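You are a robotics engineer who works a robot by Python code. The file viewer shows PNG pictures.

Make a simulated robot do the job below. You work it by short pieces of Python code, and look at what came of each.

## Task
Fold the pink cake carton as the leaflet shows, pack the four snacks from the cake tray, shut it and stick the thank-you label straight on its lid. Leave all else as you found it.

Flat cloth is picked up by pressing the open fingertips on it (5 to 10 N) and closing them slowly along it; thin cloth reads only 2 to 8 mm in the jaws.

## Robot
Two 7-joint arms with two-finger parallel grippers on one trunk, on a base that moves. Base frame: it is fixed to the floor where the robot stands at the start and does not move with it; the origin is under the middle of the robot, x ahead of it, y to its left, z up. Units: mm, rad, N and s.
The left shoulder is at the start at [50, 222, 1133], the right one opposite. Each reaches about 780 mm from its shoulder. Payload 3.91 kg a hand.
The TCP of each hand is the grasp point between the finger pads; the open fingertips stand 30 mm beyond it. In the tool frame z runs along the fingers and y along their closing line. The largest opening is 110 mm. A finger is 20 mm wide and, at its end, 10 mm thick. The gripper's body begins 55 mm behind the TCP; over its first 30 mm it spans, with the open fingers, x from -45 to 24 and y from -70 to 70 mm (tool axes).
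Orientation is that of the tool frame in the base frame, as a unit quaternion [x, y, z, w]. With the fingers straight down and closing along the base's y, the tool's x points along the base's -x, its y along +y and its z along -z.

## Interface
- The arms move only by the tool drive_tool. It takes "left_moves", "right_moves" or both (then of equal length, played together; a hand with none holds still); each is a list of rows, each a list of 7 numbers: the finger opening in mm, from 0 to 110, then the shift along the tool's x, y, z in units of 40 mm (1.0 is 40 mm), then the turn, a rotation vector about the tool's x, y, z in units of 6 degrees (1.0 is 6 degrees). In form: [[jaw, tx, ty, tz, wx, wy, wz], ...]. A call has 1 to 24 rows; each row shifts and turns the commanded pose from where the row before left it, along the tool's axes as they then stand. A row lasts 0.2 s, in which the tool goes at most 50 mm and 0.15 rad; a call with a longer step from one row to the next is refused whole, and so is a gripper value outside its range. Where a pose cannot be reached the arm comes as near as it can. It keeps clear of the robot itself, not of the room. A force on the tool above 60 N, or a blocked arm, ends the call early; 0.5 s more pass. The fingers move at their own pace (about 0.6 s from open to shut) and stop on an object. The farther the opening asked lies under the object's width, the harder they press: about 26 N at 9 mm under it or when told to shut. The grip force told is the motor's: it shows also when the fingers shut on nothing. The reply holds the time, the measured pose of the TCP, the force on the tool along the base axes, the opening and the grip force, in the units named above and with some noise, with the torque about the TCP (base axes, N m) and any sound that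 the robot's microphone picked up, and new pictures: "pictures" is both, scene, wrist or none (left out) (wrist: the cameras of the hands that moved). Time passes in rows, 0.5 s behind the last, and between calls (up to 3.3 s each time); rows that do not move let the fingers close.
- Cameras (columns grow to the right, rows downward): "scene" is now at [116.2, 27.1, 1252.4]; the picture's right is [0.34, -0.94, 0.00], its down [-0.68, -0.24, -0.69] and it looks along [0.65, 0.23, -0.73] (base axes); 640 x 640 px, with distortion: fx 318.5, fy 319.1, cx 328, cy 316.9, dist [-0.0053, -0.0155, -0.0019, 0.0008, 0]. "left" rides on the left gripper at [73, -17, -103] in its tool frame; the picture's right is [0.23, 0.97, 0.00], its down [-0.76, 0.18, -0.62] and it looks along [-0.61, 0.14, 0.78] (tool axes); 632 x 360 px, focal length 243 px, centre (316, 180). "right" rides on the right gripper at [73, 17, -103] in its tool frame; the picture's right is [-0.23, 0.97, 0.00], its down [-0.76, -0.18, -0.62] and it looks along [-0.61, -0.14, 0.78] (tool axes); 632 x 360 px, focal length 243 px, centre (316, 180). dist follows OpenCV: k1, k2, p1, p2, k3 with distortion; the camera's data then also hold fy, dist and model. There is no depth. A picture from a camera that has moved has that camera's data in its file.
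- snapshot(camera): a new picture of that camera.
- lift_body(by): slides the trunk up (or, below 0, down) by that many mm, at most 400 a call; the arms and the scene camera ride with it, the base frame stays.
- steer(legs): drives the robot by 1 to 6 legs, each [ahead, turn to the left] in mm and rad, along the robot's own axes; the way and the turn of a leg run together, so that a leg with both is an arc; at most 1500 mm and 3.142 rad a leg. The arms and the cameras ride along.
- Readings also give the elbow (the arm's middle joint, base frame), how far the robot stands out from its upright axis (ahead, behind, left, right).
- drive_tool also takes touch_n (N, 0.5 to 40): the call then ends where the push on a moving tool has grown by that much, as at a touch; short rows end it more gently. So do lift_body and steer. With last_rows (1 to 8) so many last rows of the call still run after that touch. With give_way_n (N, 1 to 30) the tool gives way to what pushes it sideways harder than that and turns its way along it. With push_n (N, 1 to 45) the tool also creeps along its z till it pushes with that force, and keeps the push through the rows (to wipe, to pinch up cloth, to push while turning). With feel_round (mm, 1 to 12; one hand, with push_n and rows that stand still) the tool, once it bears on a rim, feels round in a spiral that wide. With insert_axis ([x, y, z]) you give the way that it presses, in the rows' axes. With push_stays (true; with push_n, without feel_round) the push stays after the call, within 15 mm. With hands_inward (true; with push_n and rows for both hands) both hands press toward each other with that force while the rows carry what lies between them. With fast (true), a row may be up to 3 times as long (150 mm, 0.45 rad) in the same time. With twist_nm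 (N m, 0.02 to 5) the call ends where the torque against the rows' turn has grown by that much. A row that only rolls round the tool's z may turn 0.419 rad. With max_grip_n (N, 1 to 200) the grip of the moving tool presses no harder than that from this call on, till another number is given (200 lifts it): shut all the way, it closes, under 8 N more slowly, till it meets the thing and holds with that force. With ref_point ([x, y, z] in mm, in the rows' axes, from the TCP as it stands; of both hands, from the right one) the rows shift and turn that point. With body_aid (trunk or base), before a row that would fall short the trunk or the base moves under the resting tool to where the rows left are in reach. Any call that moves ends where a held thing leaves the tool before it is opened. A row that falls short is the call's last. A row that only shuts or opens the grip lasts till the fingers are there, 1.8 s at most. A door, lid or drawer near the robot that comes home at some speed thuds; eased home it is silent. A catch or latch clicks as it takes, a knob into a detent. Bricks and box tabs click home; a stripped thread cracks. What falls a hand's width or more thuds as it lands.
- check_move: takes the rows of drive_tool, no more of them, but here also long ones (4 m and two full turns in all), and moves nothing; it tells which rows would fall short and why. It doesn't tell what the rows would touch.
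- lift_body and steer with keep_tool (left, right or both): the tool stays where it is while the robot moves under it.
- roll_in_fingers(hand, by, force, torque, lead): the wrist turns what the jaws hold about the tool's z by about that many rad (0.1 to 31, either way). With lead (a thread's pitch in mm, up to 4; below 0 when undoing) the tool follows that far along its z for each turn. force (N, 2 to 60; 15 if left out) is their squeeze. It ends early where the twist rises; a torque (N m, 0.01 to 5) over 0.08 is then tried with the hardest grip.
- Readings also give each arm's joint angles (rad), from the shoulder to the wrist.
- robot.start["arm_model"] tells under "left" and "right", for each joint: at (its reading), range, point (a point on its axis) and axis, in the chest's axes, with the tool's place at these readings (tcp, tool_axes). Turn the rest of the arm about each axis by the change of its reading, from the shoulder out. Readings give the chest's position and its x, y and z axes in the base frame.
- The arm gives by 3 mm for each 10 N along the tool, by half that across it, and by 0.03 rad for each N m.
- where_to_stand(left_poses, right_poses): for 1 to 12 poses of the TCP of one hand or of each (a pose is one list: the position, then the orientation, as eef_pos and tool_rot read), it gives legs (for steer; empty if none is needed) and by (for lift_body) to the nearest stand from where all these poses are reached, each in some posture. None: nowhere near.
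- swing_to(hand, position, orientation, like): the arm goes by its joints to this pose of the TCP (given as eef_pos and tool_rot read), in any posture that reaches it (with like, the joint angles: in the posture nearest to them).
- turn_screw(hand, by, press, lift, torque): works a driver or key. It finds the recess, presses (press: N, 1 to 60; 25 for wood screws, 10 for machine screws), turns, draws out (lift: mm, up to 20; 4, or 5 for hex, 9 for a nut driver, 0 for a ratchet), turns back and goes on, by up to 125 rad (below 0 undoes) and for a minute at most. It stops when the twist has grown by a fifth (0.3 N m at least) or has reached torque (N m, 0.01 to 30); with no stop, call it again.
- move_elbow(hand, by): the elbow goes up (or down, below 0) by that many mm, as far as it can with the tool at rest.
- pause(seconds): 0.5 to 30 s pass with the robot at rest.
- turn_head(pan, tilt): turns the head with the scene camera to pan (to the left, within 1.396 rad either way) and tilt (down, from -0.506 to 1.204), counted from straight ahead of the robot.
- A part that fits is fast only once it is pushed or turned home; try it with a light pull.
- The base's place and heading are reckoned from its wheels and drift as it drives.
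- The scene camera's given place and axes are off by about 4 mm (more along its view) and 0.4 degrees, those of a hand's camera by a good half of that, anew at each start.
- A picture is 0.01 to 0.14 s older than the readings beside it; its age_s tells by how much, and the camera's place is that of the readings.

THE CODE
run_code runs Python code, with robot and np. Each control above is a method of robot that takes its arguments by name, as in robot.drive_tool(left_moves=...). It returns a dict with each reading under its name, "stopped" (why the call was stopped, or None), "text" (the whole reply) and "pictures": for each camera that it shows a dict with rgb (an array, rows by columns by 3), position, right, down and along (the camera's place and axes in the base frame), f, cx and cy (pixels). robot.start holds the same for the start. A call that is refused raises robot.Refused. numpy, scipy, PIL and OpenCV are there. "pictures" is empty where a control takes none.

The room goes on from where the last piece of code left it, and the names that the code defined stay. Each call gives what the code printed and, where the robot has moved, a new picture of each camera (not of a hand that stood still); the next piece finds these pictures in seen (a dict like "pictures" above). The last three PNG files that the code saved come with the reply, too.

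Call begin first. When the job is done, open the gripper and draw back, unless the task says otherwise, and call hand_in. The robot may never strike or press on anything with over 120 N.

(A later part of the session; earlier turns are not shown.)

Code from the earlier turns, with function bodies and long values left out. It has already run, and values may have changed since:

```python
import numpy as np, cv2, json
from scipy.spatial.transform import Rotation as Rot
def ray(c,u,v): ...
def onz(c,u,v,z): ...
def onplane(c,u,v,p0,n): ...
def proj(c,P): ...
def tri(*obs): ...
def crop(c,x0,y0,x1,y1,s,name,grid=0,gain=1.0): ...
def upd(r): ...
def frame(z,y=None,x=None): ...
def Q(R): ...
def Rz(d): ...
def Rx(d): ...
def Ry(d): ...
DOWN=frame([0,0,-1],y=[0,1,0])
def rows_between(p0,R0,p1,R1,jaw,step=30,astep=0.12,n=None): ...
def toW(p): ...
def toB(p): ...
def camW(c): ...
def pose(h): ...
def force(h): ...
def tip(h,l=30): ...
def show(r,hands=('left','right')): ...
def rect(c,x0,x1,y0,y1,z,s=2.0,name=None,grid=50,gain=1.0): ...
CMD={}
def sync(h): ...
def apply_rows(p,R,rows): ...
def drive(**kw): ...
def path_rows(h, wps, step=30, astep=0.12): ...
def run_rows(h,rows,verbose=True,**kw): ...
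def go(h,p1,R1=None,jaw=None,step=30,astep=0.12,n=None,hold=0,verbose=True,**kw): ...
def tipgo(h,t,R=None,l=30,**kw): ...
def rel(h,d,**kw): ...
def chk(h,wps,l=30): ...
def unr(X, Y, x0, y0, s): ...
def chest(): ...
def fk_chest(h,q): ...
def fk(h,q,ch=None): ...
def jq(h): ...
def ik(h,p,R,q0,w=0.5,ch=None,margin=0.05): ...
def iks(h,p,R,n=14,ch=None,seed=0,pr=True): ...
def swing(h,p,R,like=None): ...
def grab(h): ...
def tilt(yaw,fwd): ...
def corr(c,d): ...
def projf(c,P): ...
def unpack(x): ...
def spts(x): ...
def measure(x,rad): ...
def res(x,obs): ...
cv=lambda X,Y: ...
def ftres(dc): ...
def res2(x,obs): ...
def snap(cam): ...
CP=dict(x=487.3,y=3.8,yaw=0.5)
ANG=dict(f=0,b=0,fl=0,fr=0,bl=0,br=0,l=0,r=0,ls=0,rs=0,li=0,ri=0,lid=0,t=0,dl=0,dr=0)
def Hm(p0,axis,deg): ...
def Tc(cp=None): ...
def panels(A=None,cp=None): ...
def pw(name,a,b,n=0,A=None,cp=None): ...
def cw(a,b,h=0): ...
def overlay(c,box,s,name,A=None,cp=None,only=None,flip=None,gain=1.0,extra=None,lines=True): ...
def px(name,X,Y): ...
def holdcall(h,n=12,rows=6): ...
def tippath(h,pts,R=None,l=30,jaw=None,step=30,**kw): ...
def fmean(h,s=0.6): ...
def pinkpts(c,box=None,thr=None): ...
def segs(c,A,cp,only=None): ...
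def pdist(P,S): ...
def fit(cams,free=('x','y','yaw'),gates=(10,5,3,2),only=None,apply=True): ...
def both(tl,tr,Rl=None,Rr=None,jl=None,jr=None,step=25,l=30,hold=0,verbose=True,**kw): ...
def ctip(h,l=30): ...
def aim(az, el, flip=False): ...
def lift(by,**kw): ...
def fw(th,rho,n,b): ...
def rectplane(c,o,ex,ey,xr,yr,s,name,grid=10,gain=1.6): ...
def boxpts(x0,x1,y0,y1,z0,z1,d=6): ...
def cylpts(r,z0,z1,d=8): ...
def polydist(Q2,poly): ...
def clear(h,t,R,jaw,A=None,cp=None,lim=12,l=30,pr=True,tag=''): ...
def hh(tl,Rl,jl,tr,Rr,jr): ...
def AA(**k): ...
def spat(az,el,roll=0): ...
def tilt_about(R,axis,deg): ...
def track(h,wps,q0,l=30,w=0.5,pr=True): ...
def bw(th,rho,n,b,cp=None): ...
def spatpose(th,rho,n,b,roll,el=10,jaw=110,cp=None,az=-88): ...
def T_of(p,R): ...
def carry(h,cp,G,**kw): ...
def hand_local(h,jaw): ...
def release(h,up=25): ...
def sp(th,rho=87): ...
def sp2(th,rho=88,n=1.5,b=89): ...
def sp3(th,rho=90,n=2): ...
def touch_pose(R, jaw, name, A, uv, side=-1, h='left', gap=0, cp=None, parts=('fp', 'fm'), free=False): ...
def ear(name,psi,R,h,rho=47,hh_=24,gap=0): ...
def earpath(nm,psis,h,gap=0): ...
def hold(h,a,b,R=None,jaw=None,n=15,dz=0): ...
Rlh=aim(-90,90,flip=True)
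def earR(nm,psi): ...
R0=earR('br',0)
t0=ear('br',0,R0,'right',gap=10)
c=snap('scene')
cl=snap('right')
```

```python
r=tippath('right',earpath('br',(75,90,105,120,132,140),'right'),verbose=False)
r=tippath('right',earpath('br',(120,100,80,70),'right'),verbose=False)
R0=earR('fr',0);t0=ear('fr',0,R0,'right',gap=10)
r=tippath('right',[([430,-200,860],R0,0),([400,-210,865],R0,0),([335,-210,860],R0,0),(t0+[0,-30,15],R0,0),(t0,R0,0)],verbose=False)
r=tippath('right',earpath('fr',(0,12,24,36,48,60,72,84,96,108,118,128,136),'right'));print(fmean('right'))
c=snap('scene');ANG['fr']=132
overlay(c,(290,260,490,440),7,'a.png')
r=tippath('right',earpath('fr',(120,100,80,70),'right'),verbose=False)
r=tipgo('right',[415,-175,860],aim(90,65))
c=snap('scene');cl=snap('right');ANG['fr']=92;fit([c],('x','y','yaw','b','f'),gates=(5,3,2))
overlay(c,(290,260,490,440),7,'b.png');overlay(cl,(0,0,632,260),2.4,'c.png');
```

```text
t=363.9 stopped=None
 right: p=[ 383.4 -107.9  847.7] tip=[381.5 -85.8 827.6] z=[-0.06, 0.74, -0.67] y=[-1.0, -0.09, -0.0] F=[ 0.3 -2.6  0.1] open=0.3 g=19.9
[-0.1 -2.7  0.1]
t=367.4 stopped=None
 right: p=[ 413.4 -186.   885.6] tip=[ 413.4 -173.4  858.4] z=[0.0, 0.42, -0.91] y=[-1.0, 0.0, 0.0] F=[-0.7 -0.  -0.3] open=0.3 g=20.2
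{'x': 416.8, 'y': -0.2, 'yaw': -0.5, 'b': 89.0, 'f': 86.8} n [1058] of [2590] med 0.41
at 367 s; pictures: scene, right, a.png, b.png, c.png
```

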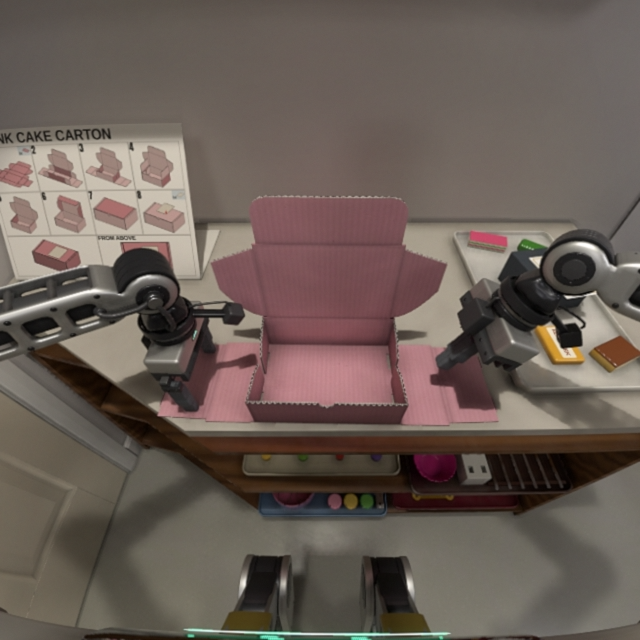

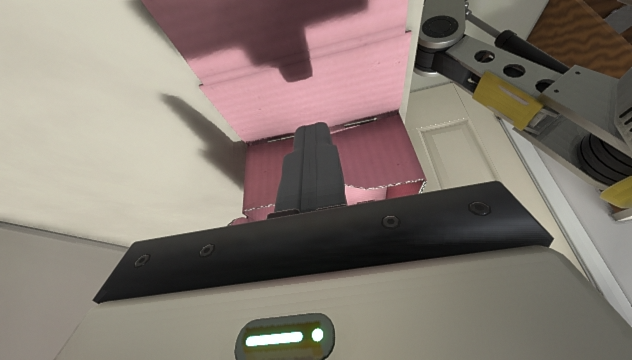

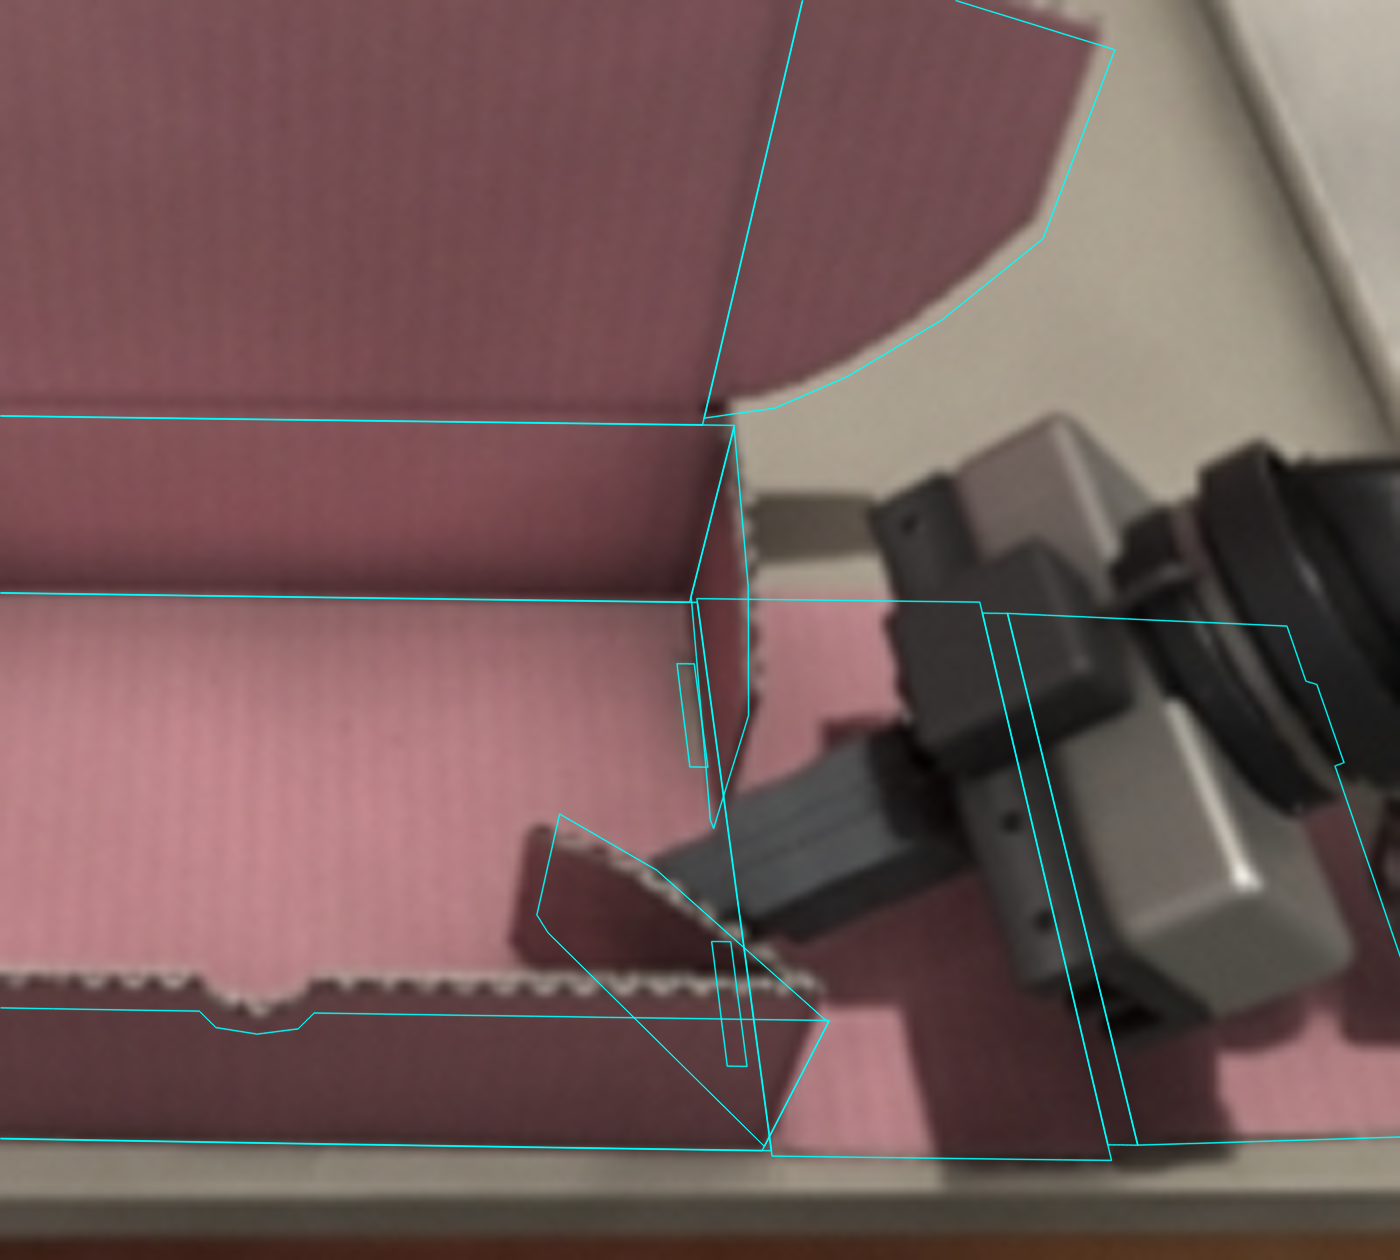

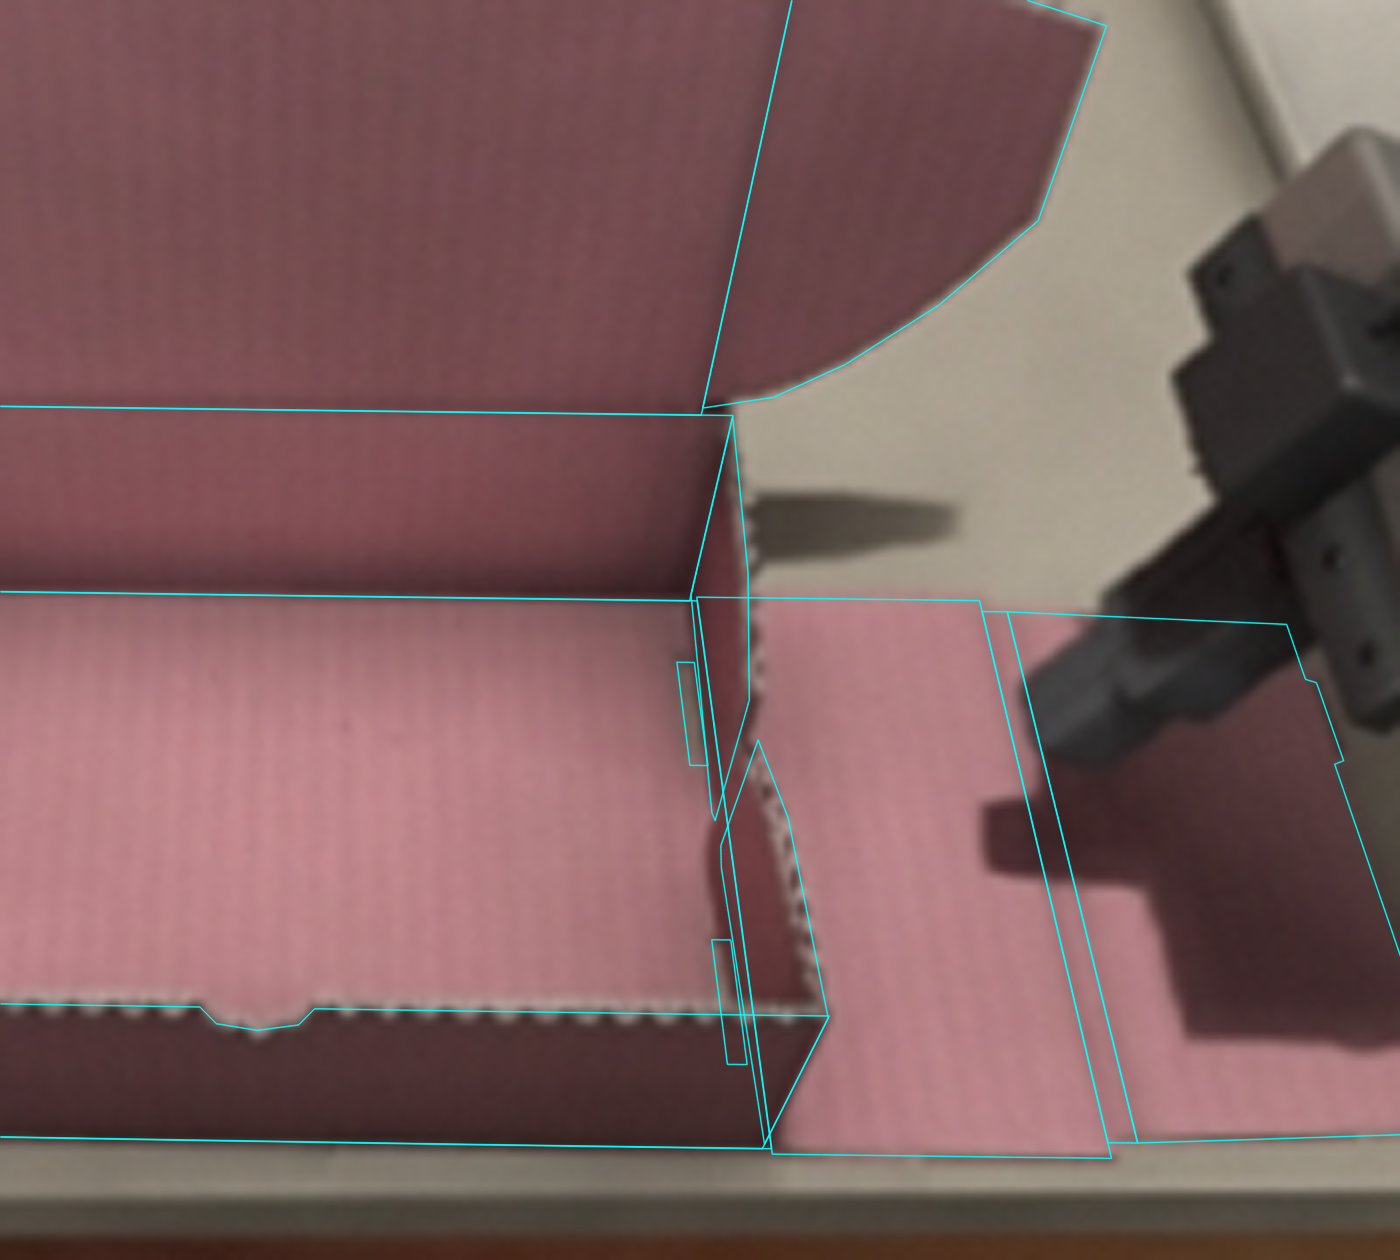

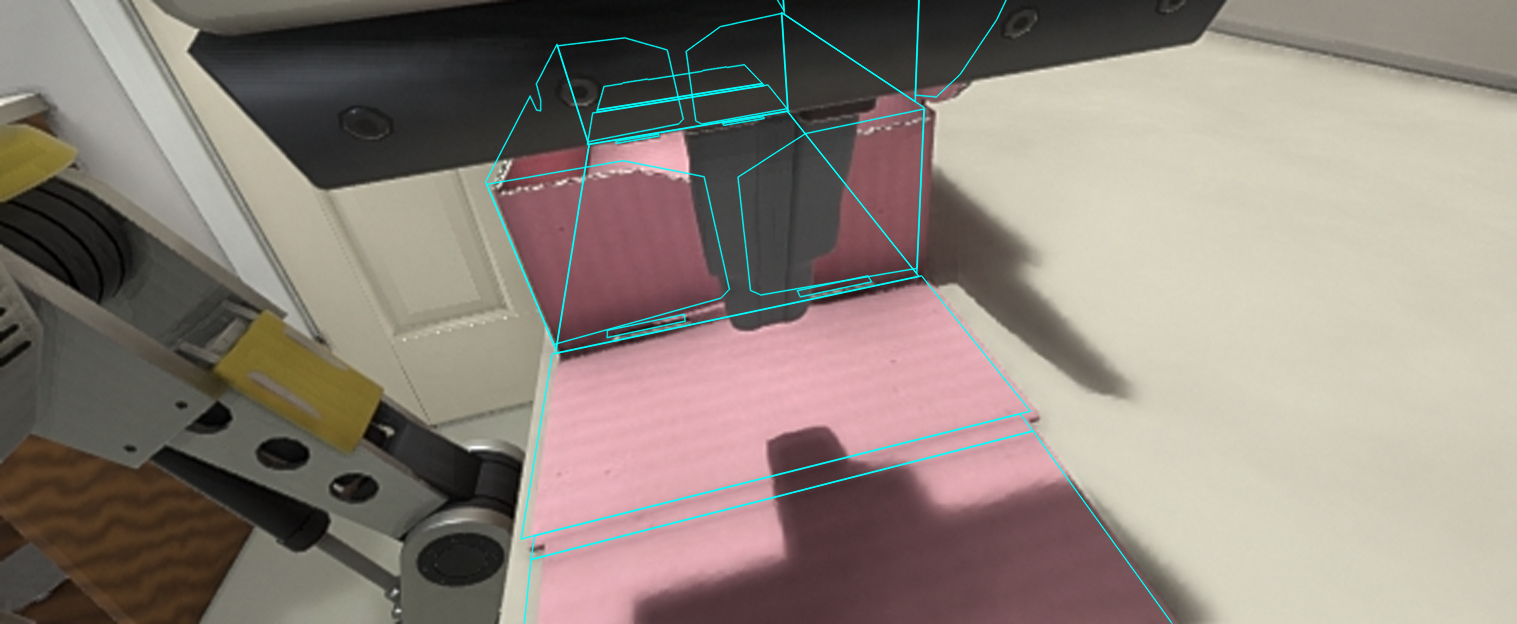

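```python
ANG.update(br=90,fr=95)
release('left',60)
Rp=aim(90+CP['yaw'],90);t=cw(-75,-30,42)
for tt in (t+[0,-100,70],t+[0,0,70],t): clear('right',tt,Rp,30)
r=tippath('right',[([370,-170,915],Rp,30),(t+[0,0,70],Rp,30),(t,Rp,30)],step=20,verbose=False)
r=rel('right',[0,0,0],jaw=0,hold=3)
GR=np.linalg.inv(Tc(dict(CP,x=CP['x']-1)))@T_of(*CMD['right'])
r=carry('right',dict(x=382,y=0,yaw=0,dz=0.5),GR,step=6,astep=0.03)
r=rel('right',[0,0,0],jaw=30,hold=2,verbose=False)
r=rel('right',[0,0,60],verbose=False)
r=tipgo('right',[330,-260,930],aim(50,70),jaw=0)
c=snap('scene');CP.update(x=382,yaw=0);ANG['f']=89;fit([c],('x','y','yaw','b','f'),gates=(6,4,3,2))
overlay(c,(130,170,530,500),3.4,'a.png');
```

```text
fp-f:12
t=374.3 stopped=None
 right: p=[340.  -28.4 871.8] tip=[340.  -28.4 841.8] z=[0.0, 0.0, -1.0] y=[-1.0, 0.01, 0.0] F=[ 0.8  0.9 -0.4] open=2.6 g=25.9
t=375.9 stopped=None
 right: p=[307.4 -29.6 871.3] tip=[307.4 -29.6 841.3] z=[0.0, 0.0, -1.0] y=[-1.0, -0.0, -0.0] F=[ 0.5 -0.2  0.9] open=2.6 g=25.9
t=380.4 stopped=None
 right: p=[ 322.4 -268.1  959. ] tip=[ 328.9 -260.3  930.8] z=[0.22, 0.26, -0.94] y=[-0.76, 0.64, 0.0] F=[0.4 0.1 1. ] open=0.0 g=20.5
{'x': 380.8, 'y': -0.7, 'yaw': -0.1, 'b': 88.5, 'f': 89.7} n [1153] of [2335] med 0.43
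at 380 s; pictures: scene, right, left, a.png
```

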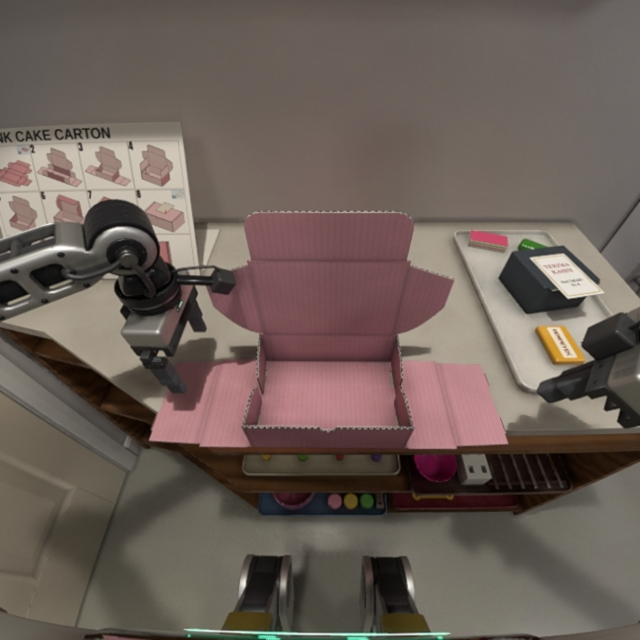

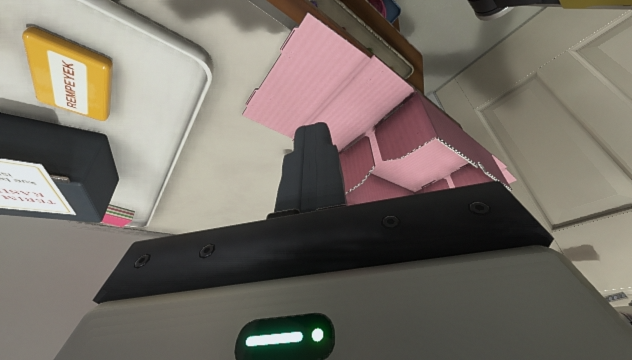

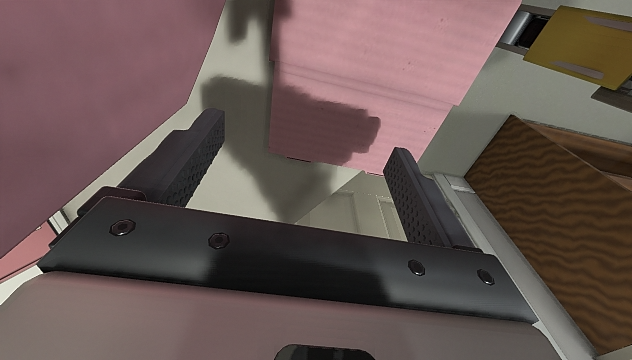

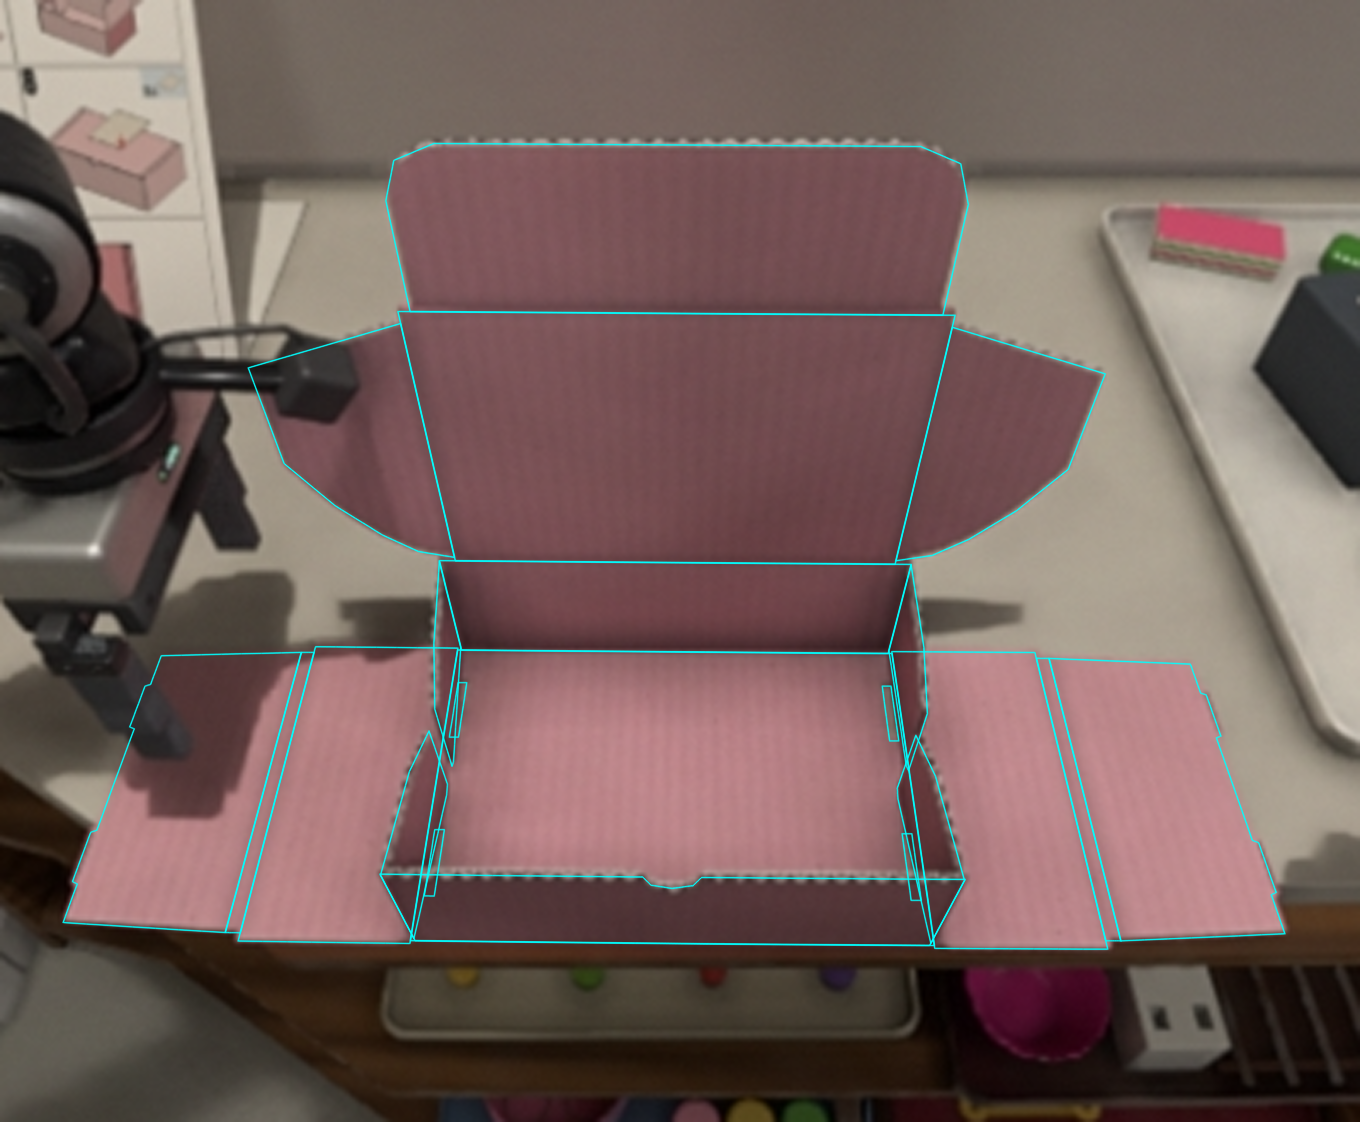

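```python
r=rel('left',[-45,25,30],verbose=False)
r=tippath('left',[([360,240,920],DOWN,60),([365,200,920],aim(-90,90),60)]);print(jq('left').tolist())
Rhl=aim(-90,90);clear('left',cw(0,45,4),Rhl,60)
Rq=aim(42,18)
def sidepose(n,th,R,a,rho=58,gap=0,h='right',**k):
    s=1 if n=='l' else -1
    return touch_pose(R,0,n,AA(**{n:th},**k),(a,s*(111.5+rho)),h=h,gap=gap)
P=[(0,-66),(8,-66),(18,-64),(30,-58),(45,-48),(60,-40),(75,-40),(88,-40)]
for th,a in P:
    t_=sidepose('r',th,Rq,a);clear('right',t_,Rq,0,AA(r=th),tag=f'{th} {t_} hh={hh(cw(0,45,3),Rhl,60,t_,Rq,0)}')
t0=sidepose('r',0,Rq,-66,gap=5)
W_=[([300,-230,860],aim(45,40)),([278,-205,800],Rq),(t0+[-28,-25,0],Rq),(t0,Rq)]
for t_,R_ in W_: clear('right',t_,R_,0)
chk('right',W_+[(sidepose('r',th,Rq,a),Rq) for th,a in P[2::2]])
_=track('right',W_+[(sidepose('r',th,Rq,a),Rq) for th,a in P[2::2]],jq('right'))
```

```text
!! resync left [-2.2  0.4 -0.3] 0.065
  !! resync left [-0.8 10.2 -0.1] 0.44
t=388.1 stopped=None
 left: p=[362.8 210.7 949.6] tip=[362.8 210.6 919.6] z=[0.0, -0.0, -1.0] y=[0.88, 0.48, 0.0] F=[ 1.1  0.2 -0.1] open=60.4 g=0.0
  >> left hand out of reach, approached as far as the arm can: row 1 (row 1: joint 7 at its end (1 is at the shoulder); short by 2.0 mm and 0.105 rad)
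[1.698, 1.042, -1.756, 2.241, -1.567, 1.471, -3.014]
 fp-table:4 fp-base:2 fm-table:4 fm-base:2
0 [ 314.6 -170.1  784. ] hh=192 fp-r:2 fp-rs:7 fp-ri:12 fm-r:0 fm-rs:0 fm-ri:2
8 [ 314.6 -171.5  794.9] hh=188 fp-r:0 fp-rs:6 fp-ri:10 fm-r:0 fm-rs:0 fm-ri:1
18 [ 316.6 -171.6  805.7] hh=183 fp-r:0 fp-rs:4 fp-ri:8 fm-r:2 fm-rs:3 fm-ri:3
30 [ 322.6 -169.5  817.9] hh=175 fp-r:0 fp-rs:4 fp-ri:6 fm-r:4 fm-rs:5 fm-ri:6
45 [ 332.6 -163.6  831.9] hh=163 fp-r:0 fp-rs:5 fp-ri:7 fm-r:5 fm-rs:8 fm-ri:11
60 [ 340.6 -153.5  844.4] hh=149 fp-r:0 fp-rs:7 fp-ri:9 fm-r:7 fm-rs:10
75 [ 340.6 -139.7  854. ] hh=133 fp-r:0 fp-rs:6 fp-ri:11 fm-r:7 fm-rs:10
88 [ 340.7 -125.3  858.9] hh=118 fp-fr:7 fp-r:0 fp-rs:5 fp-ri:11 fm-r:8 fm-rs:9
 
 
 
 fp-r:6 fp-rs:10 fm-r:5 fm-rs:5 fm-ri:4
right hand would fall short: row 1, 2, 3, 4, 5, 6 (row 1: joint 4 at its end (1 is at the shoulder); short by 13.0 mm and 0.07 rad; another posture of the arm reaches the last pose; with body_aid the robot looks for a place from which the rows are in reach)
[ 300 -230  860] [1.37, 1.87, -2.21, 2.46, 1.09, -0.16, -0.21] err 6.2 elbow [  -0.4 -511.5 1153.8]
[ 278 -205  800] [0.88, 1.41, -2.33, 2.15, 1.34, 0.84, -0.66] err 0.0 elbow [ 111.2 -513.8 1101.9]
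[ 287. -195.  779.] [0.85, 1.3, -2.31, 2.08, 1.41, 0.89, -0.69] err 0.0 elbow [ 133.1 -505.4 1080. ]
[ 315. -170.  779.] [0.87, 1.22, -2.26, 2.09, 1.55, 0.84, -0.76] err 0.0 elbow [ 153.3 -496.7 1067.1]
[ 317. -172.  806.] [0.92, 1.31, -2.25, 2.19, 1.55, 0.77, -0.79] err 0.0 elbow [ 137.9 -505.8 1086. ]
[ 333. -164.  832.] [0.99, 1.35, -2.21, 2.27, 1.65, 0.69, -0.85] err 0.0 elbow [ 132.6 -509.3 1097.3]
[ 341. -140.  854.] [1.03, 1.32, -2.19, 2.35, 1.85, 0.68, -1.02] err 0.0 elbow [ 143.2 -506.5 1095.4]
at 388 s; pictures: scene, left
```

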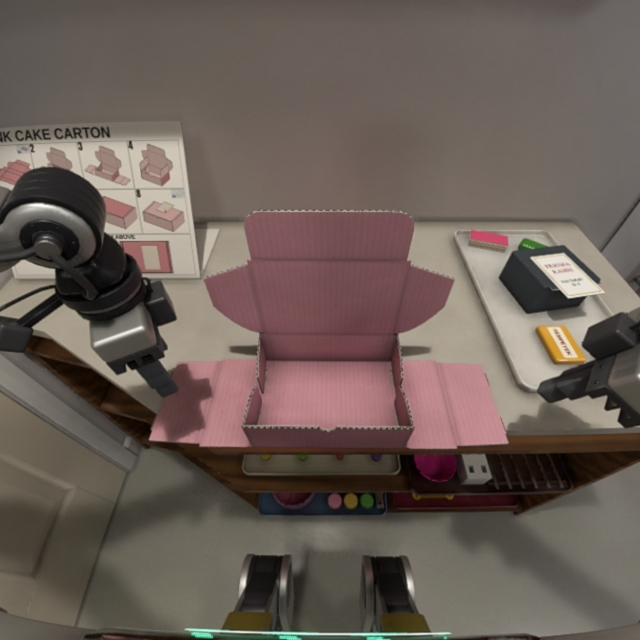

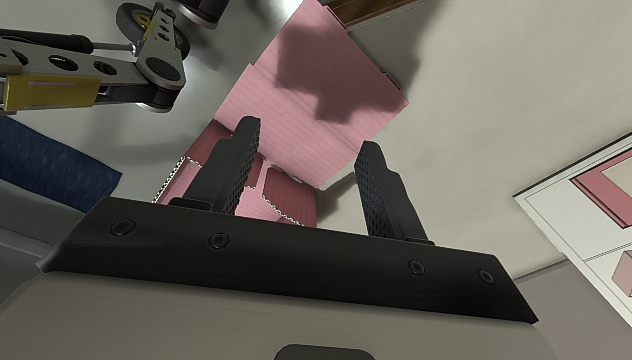

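```python
r=tipgo('left',[330,370,990],aim(-45,90))
lift(70,keep_tool='both')
q,e=ik('left',np.array([330,370,1020.]),aim(-45,90),np.array([1.3,1.28,-1.3,2.0,1.65,-1.6,0.0]));print(q.round(2).tolist(),e)
r=swing('left',np.array([330,370,1020.]),aim(-45,90),q);print(jq('left').tolist())
W_=[([300,-240,860],aim(45,45)),([278,-205,800],Rq),(t0+[-28,-25,0],Rq),(t0,Rq)]
chk('right',W_+[(sidepose('r',th,Rq,a),Rq) for th,a in P[2::2]])
def rollR(s,el): # fingers point inward and el below level, closing line in the y-z plane, camera toward the robot
    return frame([0,-s*np.cos(np.radians(el)),-np.sin(np.radians(el))],x=[-1,0,0])
for s,h in((-1,'right'),(1,'left')):
    _=track(h,[([400,s*b,z],rollR(s,el)) for b,z,el in((108,825,90),(90,860,62),(92,885,35),(130,890,25),(190,870,25))],[1.2,0.7,-1.3,1.7,1.6,-1.5,0.8])
```

```text
!! resync left [  27.3 -140.6  -63.9] 0.231
t=388.8 stopped=None
 left: p=[357.3 229.4 956.1] tip=[357.5 229.7 926.1] z=[0.01, 0.01, -1.0] y=[0.85, 0.53, 0.01] F=[ 0.4  0.1 -0.7] open=60.4 g=0.0
  >> left hand out of reach, approached as far as the arm can: row 1 (row 1: joint 7 at its end (1 is at the shoulder); short by 8.0 mm and 0.0 rad)
t=390.5 stopped=None
 left: p=[357.3 229.3 956. ] tip=[357.4 229.6 926. ] z=[0.01, 0.01, -1.0] y=[0.85, 0.53, 0.01] F=[ 0.4  0.9 -0.5] open=60.4 g=0.0
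 right: p=[ 321.8 -266.6  956.2] tip=[ 328.2 -258.8  927.9] z=[0.21, 0.26, -0.94] y=[-0.77, 0.64, 0.0] F=[-0.2 -0.5  0.6] open=0.0 g=20.5
[  20.4   -0.4 1218.5] [-464.0, 19.0]
[1.28, 1.59, -1.32, 2.21, 1.55, -1.54, -0.17] 0.0007985960948809972
t=395.3 stopped=None
 left: p=[ 330.4  369.8 1019.3] tip=[330.4 369.8 989.3] z=[0.0, -0.0, -1.0] y=[0.71, 0.71, 0.0] F=[0.6 0.7 1.2] open=60.4 g=0.1
[1.552, 1.597, -1.602, 2.215, 1.541, -1.527, -0.164]
every row is in reach
[ 400 -108  825] [1.02, 0.6, -1.51, 1.82, 1.07, -1.44, 1.25] err 0.0 elbow [ 292.9 -372.1 1091.3]
[400 -90 860] [0.89, 0.84, -1.33, 1.91, 1.34, -1.05, 0.95] err 0.0 elbow [ 241.2 -430.8 1095.2]
[400 -92 885] [0.57, 0.95, -1.02, 1.81, 1.89, -0.86, 0.33] err 0.0 elbow [ 183.3 -452.9 1072.1]
[ 400 -130  890] [0.41, 0.98, -0.85, 1.68, 2.19, -0.97, -0.01] err 0.0 elbow [ 156.2 -459.9 1065.7]
[ 400 -190  870] [0.36, 1.02, -0.79, 1.52, 2.29, -1.11, -0.19] err 0.0 elbow [ 144.5 -467.7 1072.1]
[400 108 825] [1.02, 0.59, -1.51, 1.82, 1.07, -1.44, 1.25] err 0.0 elbow [ 293.2  372.3 1091. ]
[400  90 860] [0.9, 0.84, -1.33, 1.91, 1.34, -1.05, 0.96] err 0.0 elbow [ 241.6  431.3 1094.5]
[400  92 885] [0.58, 0.94, -1.02, 1.81, 1.88, -0.86, 0.33] err 0.0 elbow [ 183.5  453.5 1071.2]
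[400 130 890] [0.41, 0.97, -0.85, 1.68, 2.18, -0.97, -0.01] err 0.0 elbow [ 156.2  460.6 1064.7]
[400 190 870] [0.36, 1.02, -0.79, 1.52, 2.28, -1.11, -0.19] err 0.0 elbow [ 144.3  468.6 1071.1]
at 395 s; pictures: scene, left
```

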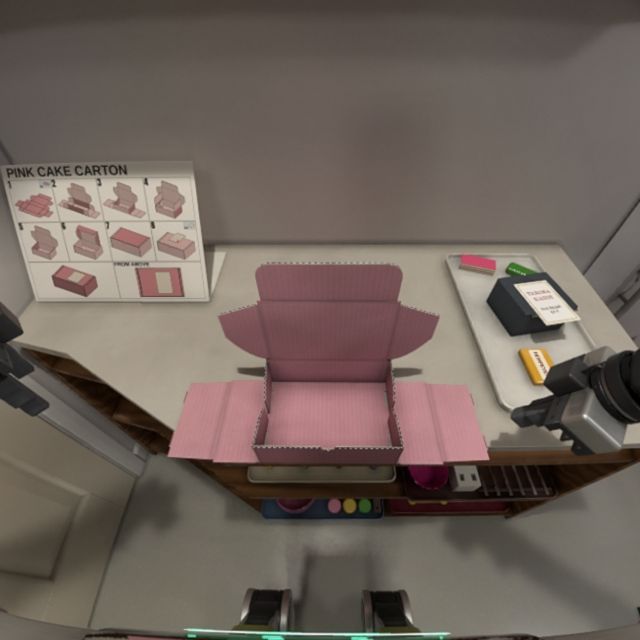

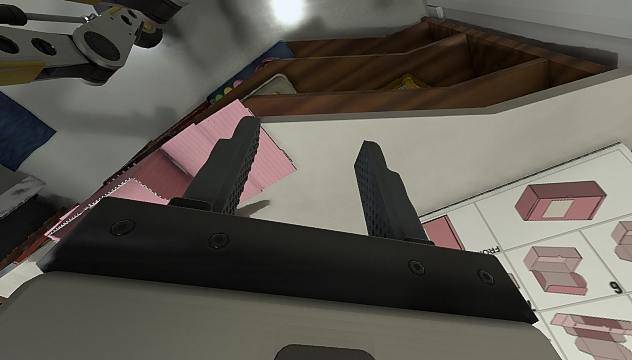

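```python
def run_rows(h,rows,verbose=True,**kw):
    while rows:
        r=drive(**{h+'_moves':rows[:24]},**kw); rows=rows[24:]
        if 'out of reach' in r['text']:
            show(r,(h,)); raise RuntimeError('fell short')
        if r['stopped']: break
    if verbose: show(r,(h,))
    return r
def sideR(s,az,el):  # az: 90 = straight inward, less = also forward
    return Rz(s*(90-az))@rollR(s,el)
def dense(wps,n=3):
    out=[wps[0]]
    for (a,Ra),(b,Rb) in zip(wps[:-1],wps[1:]):
        rv=Rot.from_matrix(Ra.T@Rb).as_rotvec()
        for k in range(1,n+1): out.append((np.array(a)+(np.array(b)-np.array(a))*k/n,Ra@Rot.from_rotvec(rv*k/n).as_matrix()))
    return out
Rq=sideR(-1,62,20);print(Rq.round(2))
P=[(0,-68),(8,-68),(18,-66),(30,-58),(45,-45),(60,-35),(75,-30),(88,-30)]
for th,a in P:
    t_=sidepose('r',th,Rq,a,rho=62);clear('right',t_,Rq,0,AA(r=th),tag=f'{th} {t_} hh={hh(cw(0,45,3),Rhl,60,t_,Rq,0)}')
t0=sidepose('r',0,Rq,-68,rho=62,gap=5)
W_=[([340,-240,900],sideR(-1,80,70)),([300,-215,850],sideR(-1,70,35)),([278,-200,815],Rq),(t0+[-32,-20,0],Rq),(t0,Rq)]
for t_,R_ in dense(W_,2): clear('right',t_,R_,0)
chk('right',W_+[(sidepose('r',th,Rq,a,rho=62),Rq) for th,a in P[2::2]])
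_=track('right',dense(W_+[(sidepose('r',th,Rq,a,rho=62),Rq) for th,a in P[2::2]],2),jq('right'))
```

```text
[[-0.9  0.2  0.4]
 [ 0.5  0.3  0.8]
 [ 0.   0.9 -0.3]]
0 [ 312.6 -174.1  784.4] hh=197 fp-r:0 fp-rs:-1 fp-ri:-7 fm-r:10 fm-rs:9 fm-ri:5 body-ri:7
8 [ 312.6 -175.5  795.6] hh=193 fp-r:0 fp-rs:-0 fp-ri:-6 fm-r:10 fm-rs:9 fm-ri:7 body-ri:6
18 [ 314.6 -175.   808.2] hh=187 fp-r:0 fp-rs:1 fp-ri:-2 fm-r:10 fm-rs:11 fm-ri:11 body-ri:5
30 [ 322.6 -172.4  820.7] hh=179 fp-r:0 fp-rs:2 fp-ri:2 fm-table:11 fm-r:10 fm-rs:12 body-ri:1
45 [ 335.6 -165.4  835.6] hh=165 fp-r:0 fp-rs:4 fp-ri:7 fm-r:9 body-ri:4
60 [ 345.6 -154.1  848.6] hh=150 fp-r:0 fp-rs:4 fp-ri:8 fm-r:7
75 [ 350.6 -139.   858.3] hh=133 fp-r:0 fp-rs:3 fp-ri:8 fm-r:6
88 [ 350.7 -123.7  862.9] hh=117 fp-fr:8 fp-r:0 fp-rs:2 fp-ri:7 fm-fr:11 fm-r:3 fm-rs:11
 
 
 
 
 
 
 
 fp-r:11 fp-rs:10 fp-ri:10
 fp-r:5 fp-rs:4 fp-ri:-2 fm-ri:9 body-ri:6
every row is in reach
[ 340 -240  900] [0.99, 1.4, -1.41, 2.22, 1.44, -1.01, 0.95] err 0.0 elbow [ 132.6 -511.4 1188.4]
[ 320. -228.  875.] [0.83, 1.52, -1.52, 2.19, 1.71, -0.53, 0.6] err 0.0 elbow [  98.6 -517.7 1201.9]
[ 300. -215.  850.] [0.29, 1.49, -1.25, 2.04, 2.81, -0.35, -0.6] err 0.0 elbow [  90.5 -516.7 1185.8]
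[ 289. -208.  832.] [-0.52, 1.3, -0.46, 1.96, 2.81, -0.45, -0.73] err 0.0 elbow [  43.6 -505.5 1137.8]
[ 278. -200.  815.] [-0.62, 1.09, -0.37, 1.84, 2.81, -0.58, -0.84] err 0.0 elbow [   3.2 -481.3 1095.1]
[ 279. -197.  797.] [-0.56, 1.03, -0.42, 1.77, 2.78, -0.6, -0.84] err 0.0 elbow [   4.  -473.1 1079.3]
[ 281. -194.  779.] [-0.5, 0.98, -0.47, 1.7, 2.75, -0.62, -0.84] err 0.0 elbow [   5.5 -464.2 1064.2]
[ 297. -184.  779.] [-0.42, 0.97, -0.52, 1.7, 2.72, -0.59, -0.79] err 0.0 elbow [  16.  -461.4 1056.2]
[ 313. -174.  779.] [-0.35, 0.95, -0.57, 1.69, 2.69, -0.56, -0.74] err 0.0 elbow [  27.3 -458.2 1048.4]
[ 314. -175.  794.] [-0.37, 0.99, -0.55, 1.75, 2.7, -0.54, -0.73] err 0.0 elbow [  27.5 -465.3 1058.4]
[ 315. -175.  808.] [-0.39, 1.03, -0.53, 1.8, 2.71, -0.51, -0.71] err 0.0 elbow [  28.1 -472.1 1068.6]
[ 325. -170.  822.] [-0.35, 1.06, -0.55, 1.85, 2.71, -0.48, -0.66] err 0.0 elbow [  36.2 -476.5 1073.8]
[ 336. -165.  836.] [-0.3, 1.09, -0.57, 1.89, 2.7, -0.44, -0.61] err 0.0 elbow [  44.9 -480.5 1078.9]
[ 343. -152.  847.] [-0.24, 1.1, -0.63, 1.93, 2.67, -0.38, -0.56] err 0.0 elbow [  54.1 -481.8 1079.8]
[ 351. -139.  858.] [-0.16, 1.11, -0.69, 1.97, 2.64, -0.32, -0.49] err 0.0 elbow [  65.  -482.9 1080.8]
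at 395 s; pictures: scene
```

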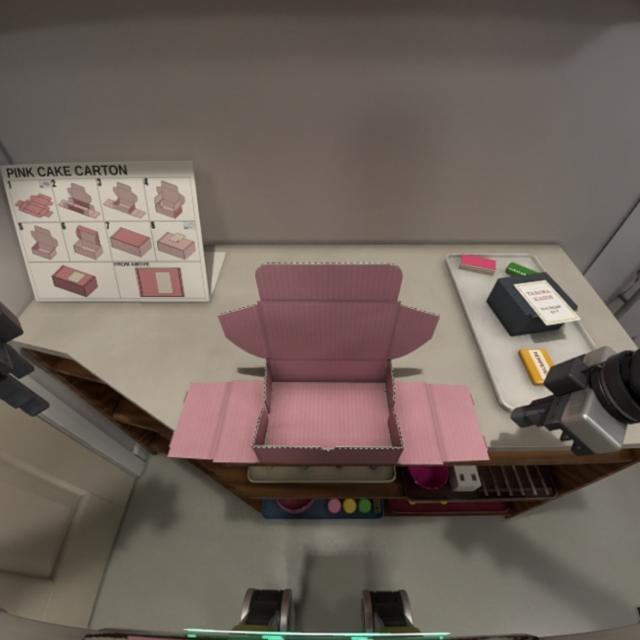

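```python
r=tippath('left',[([370,200,960],aim(-90,90),60),([381,46,930],aim(-90,90),60),([381,46,850],aim(-90,90),60)],verbose=False)
r=hold('left',0,46,R=aim(-90,90),jaw=60,n=15)
Rq=aim(42,18);t0=sidepose('r',0,Rq,-66,gap=5)
WR=[([300,-240,860],aim(45,45)),([278,-205,800],Rq),(t0+[-28,-25,0],Rq)]
r=tippath('right',WR,verbose=False)
r=tipgo('right',t0,Rq,step=8,touch_n=3);print(jq('right').tolist())
overlay(snap('right'),(0,0,632,260),2.4,'c.png');
```

```text
t=401.5 stopped=None
 left: p=[379.9  46.1 833.2] tip=[379.9  45.9 803.2] z=[-0.0, -0.01, -1.0] y=[1.0, -0.0, -0.0] F=[-2.6  3.6 14.4] open=60.0 g=0.0
t=409.6 stopped=None
 right: p=[ 294.8 -188.7  788.9] tip=[ 316.1 -169.6  779.7] z=[0.71, 0.64, -0.31] y=[-0.67, 0.74, -0.0] F=[-0.9 -0.3  0.4] open=0.0 g=20.3
[-0.391, 0.977, -0.752, 1.815, 0.705, 0.414, -0.237]
at 410 s; pictures: scene, right, left, c.png
```

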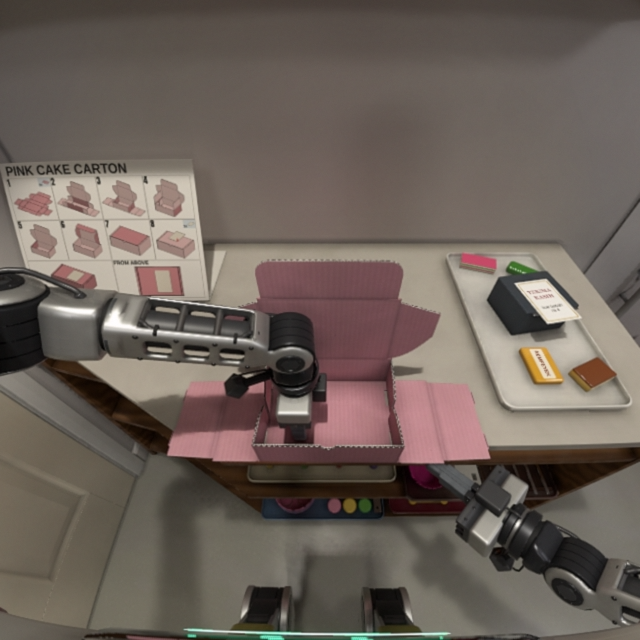

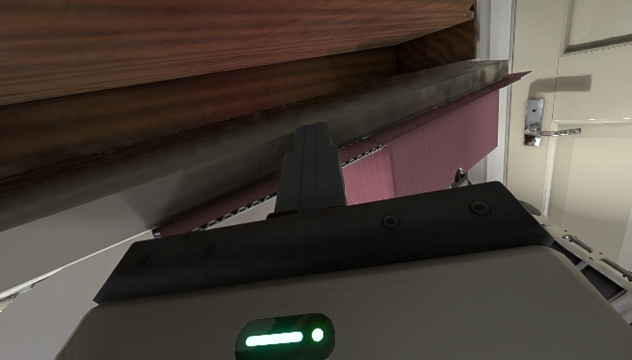

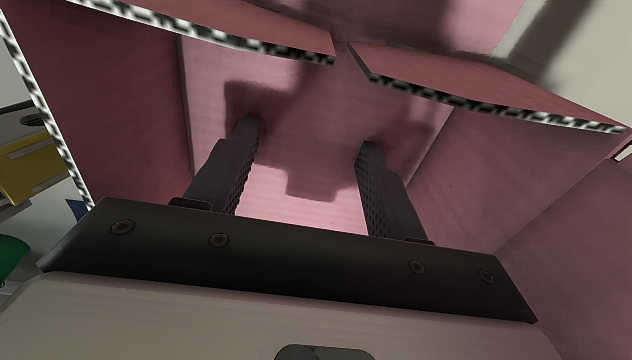

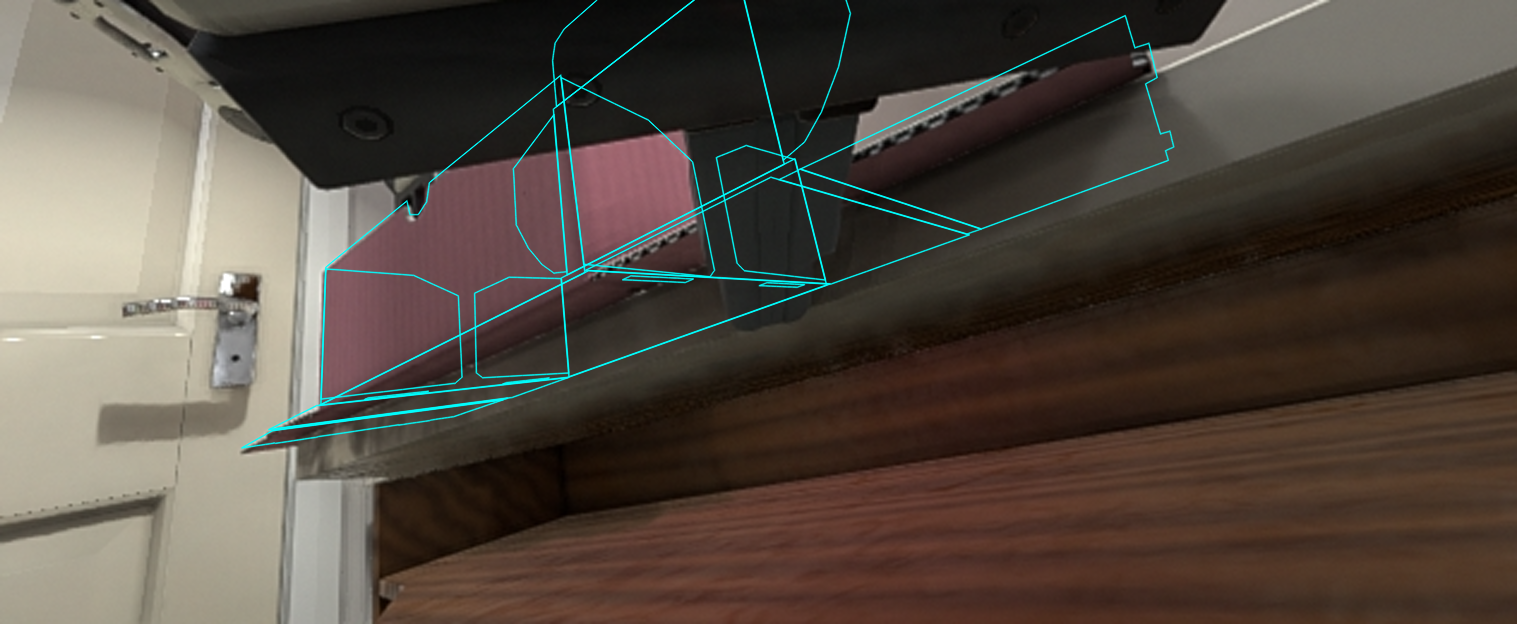

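```python
P=[(0,-66),(6,-66),(12,-66),(19,-65),(27,-62),(35,-57),(43,-52),(50,-47)]
r=tippath('right',[(sidepose('r',th,Rq,a),Rq) for th,a in P]);print(fmean('right'))
c=snap('scene');ANG['r']=48;fit([c],('r','ri'),gates=(8,5,3,2));fit([c],('x','y','yaw','b','r'),gates=(3,2))
overlay(c,(200,240,520,500),4.4,'a.png');overlay(snap('right'),(0,0,632,260),2.4,'c.png');
```

```text
t=411.7 stopped=None
 right: p=[ 311.7 -182.6  847.3] tip=[ 333.  -163.6  838.1] z=[0.71, 0.63, -0.31] y=[-0.67, 0.74, -0.0] F=[-1.6 -1.  -1.3] open=0.0 g=20.2
[-2.6 -0.8 -1. ]
{'r': 59.4, 'ri': -23.4} n [730] of [2366] med 0.83
{'x': 382.3, 'y': -1.3, 'yaw': 1.0, 'b': 88.1, 'r': 58.9} n [899] of [2366] med 0.37
at 412 s; pictures: scene, right, a.png, c.png
```

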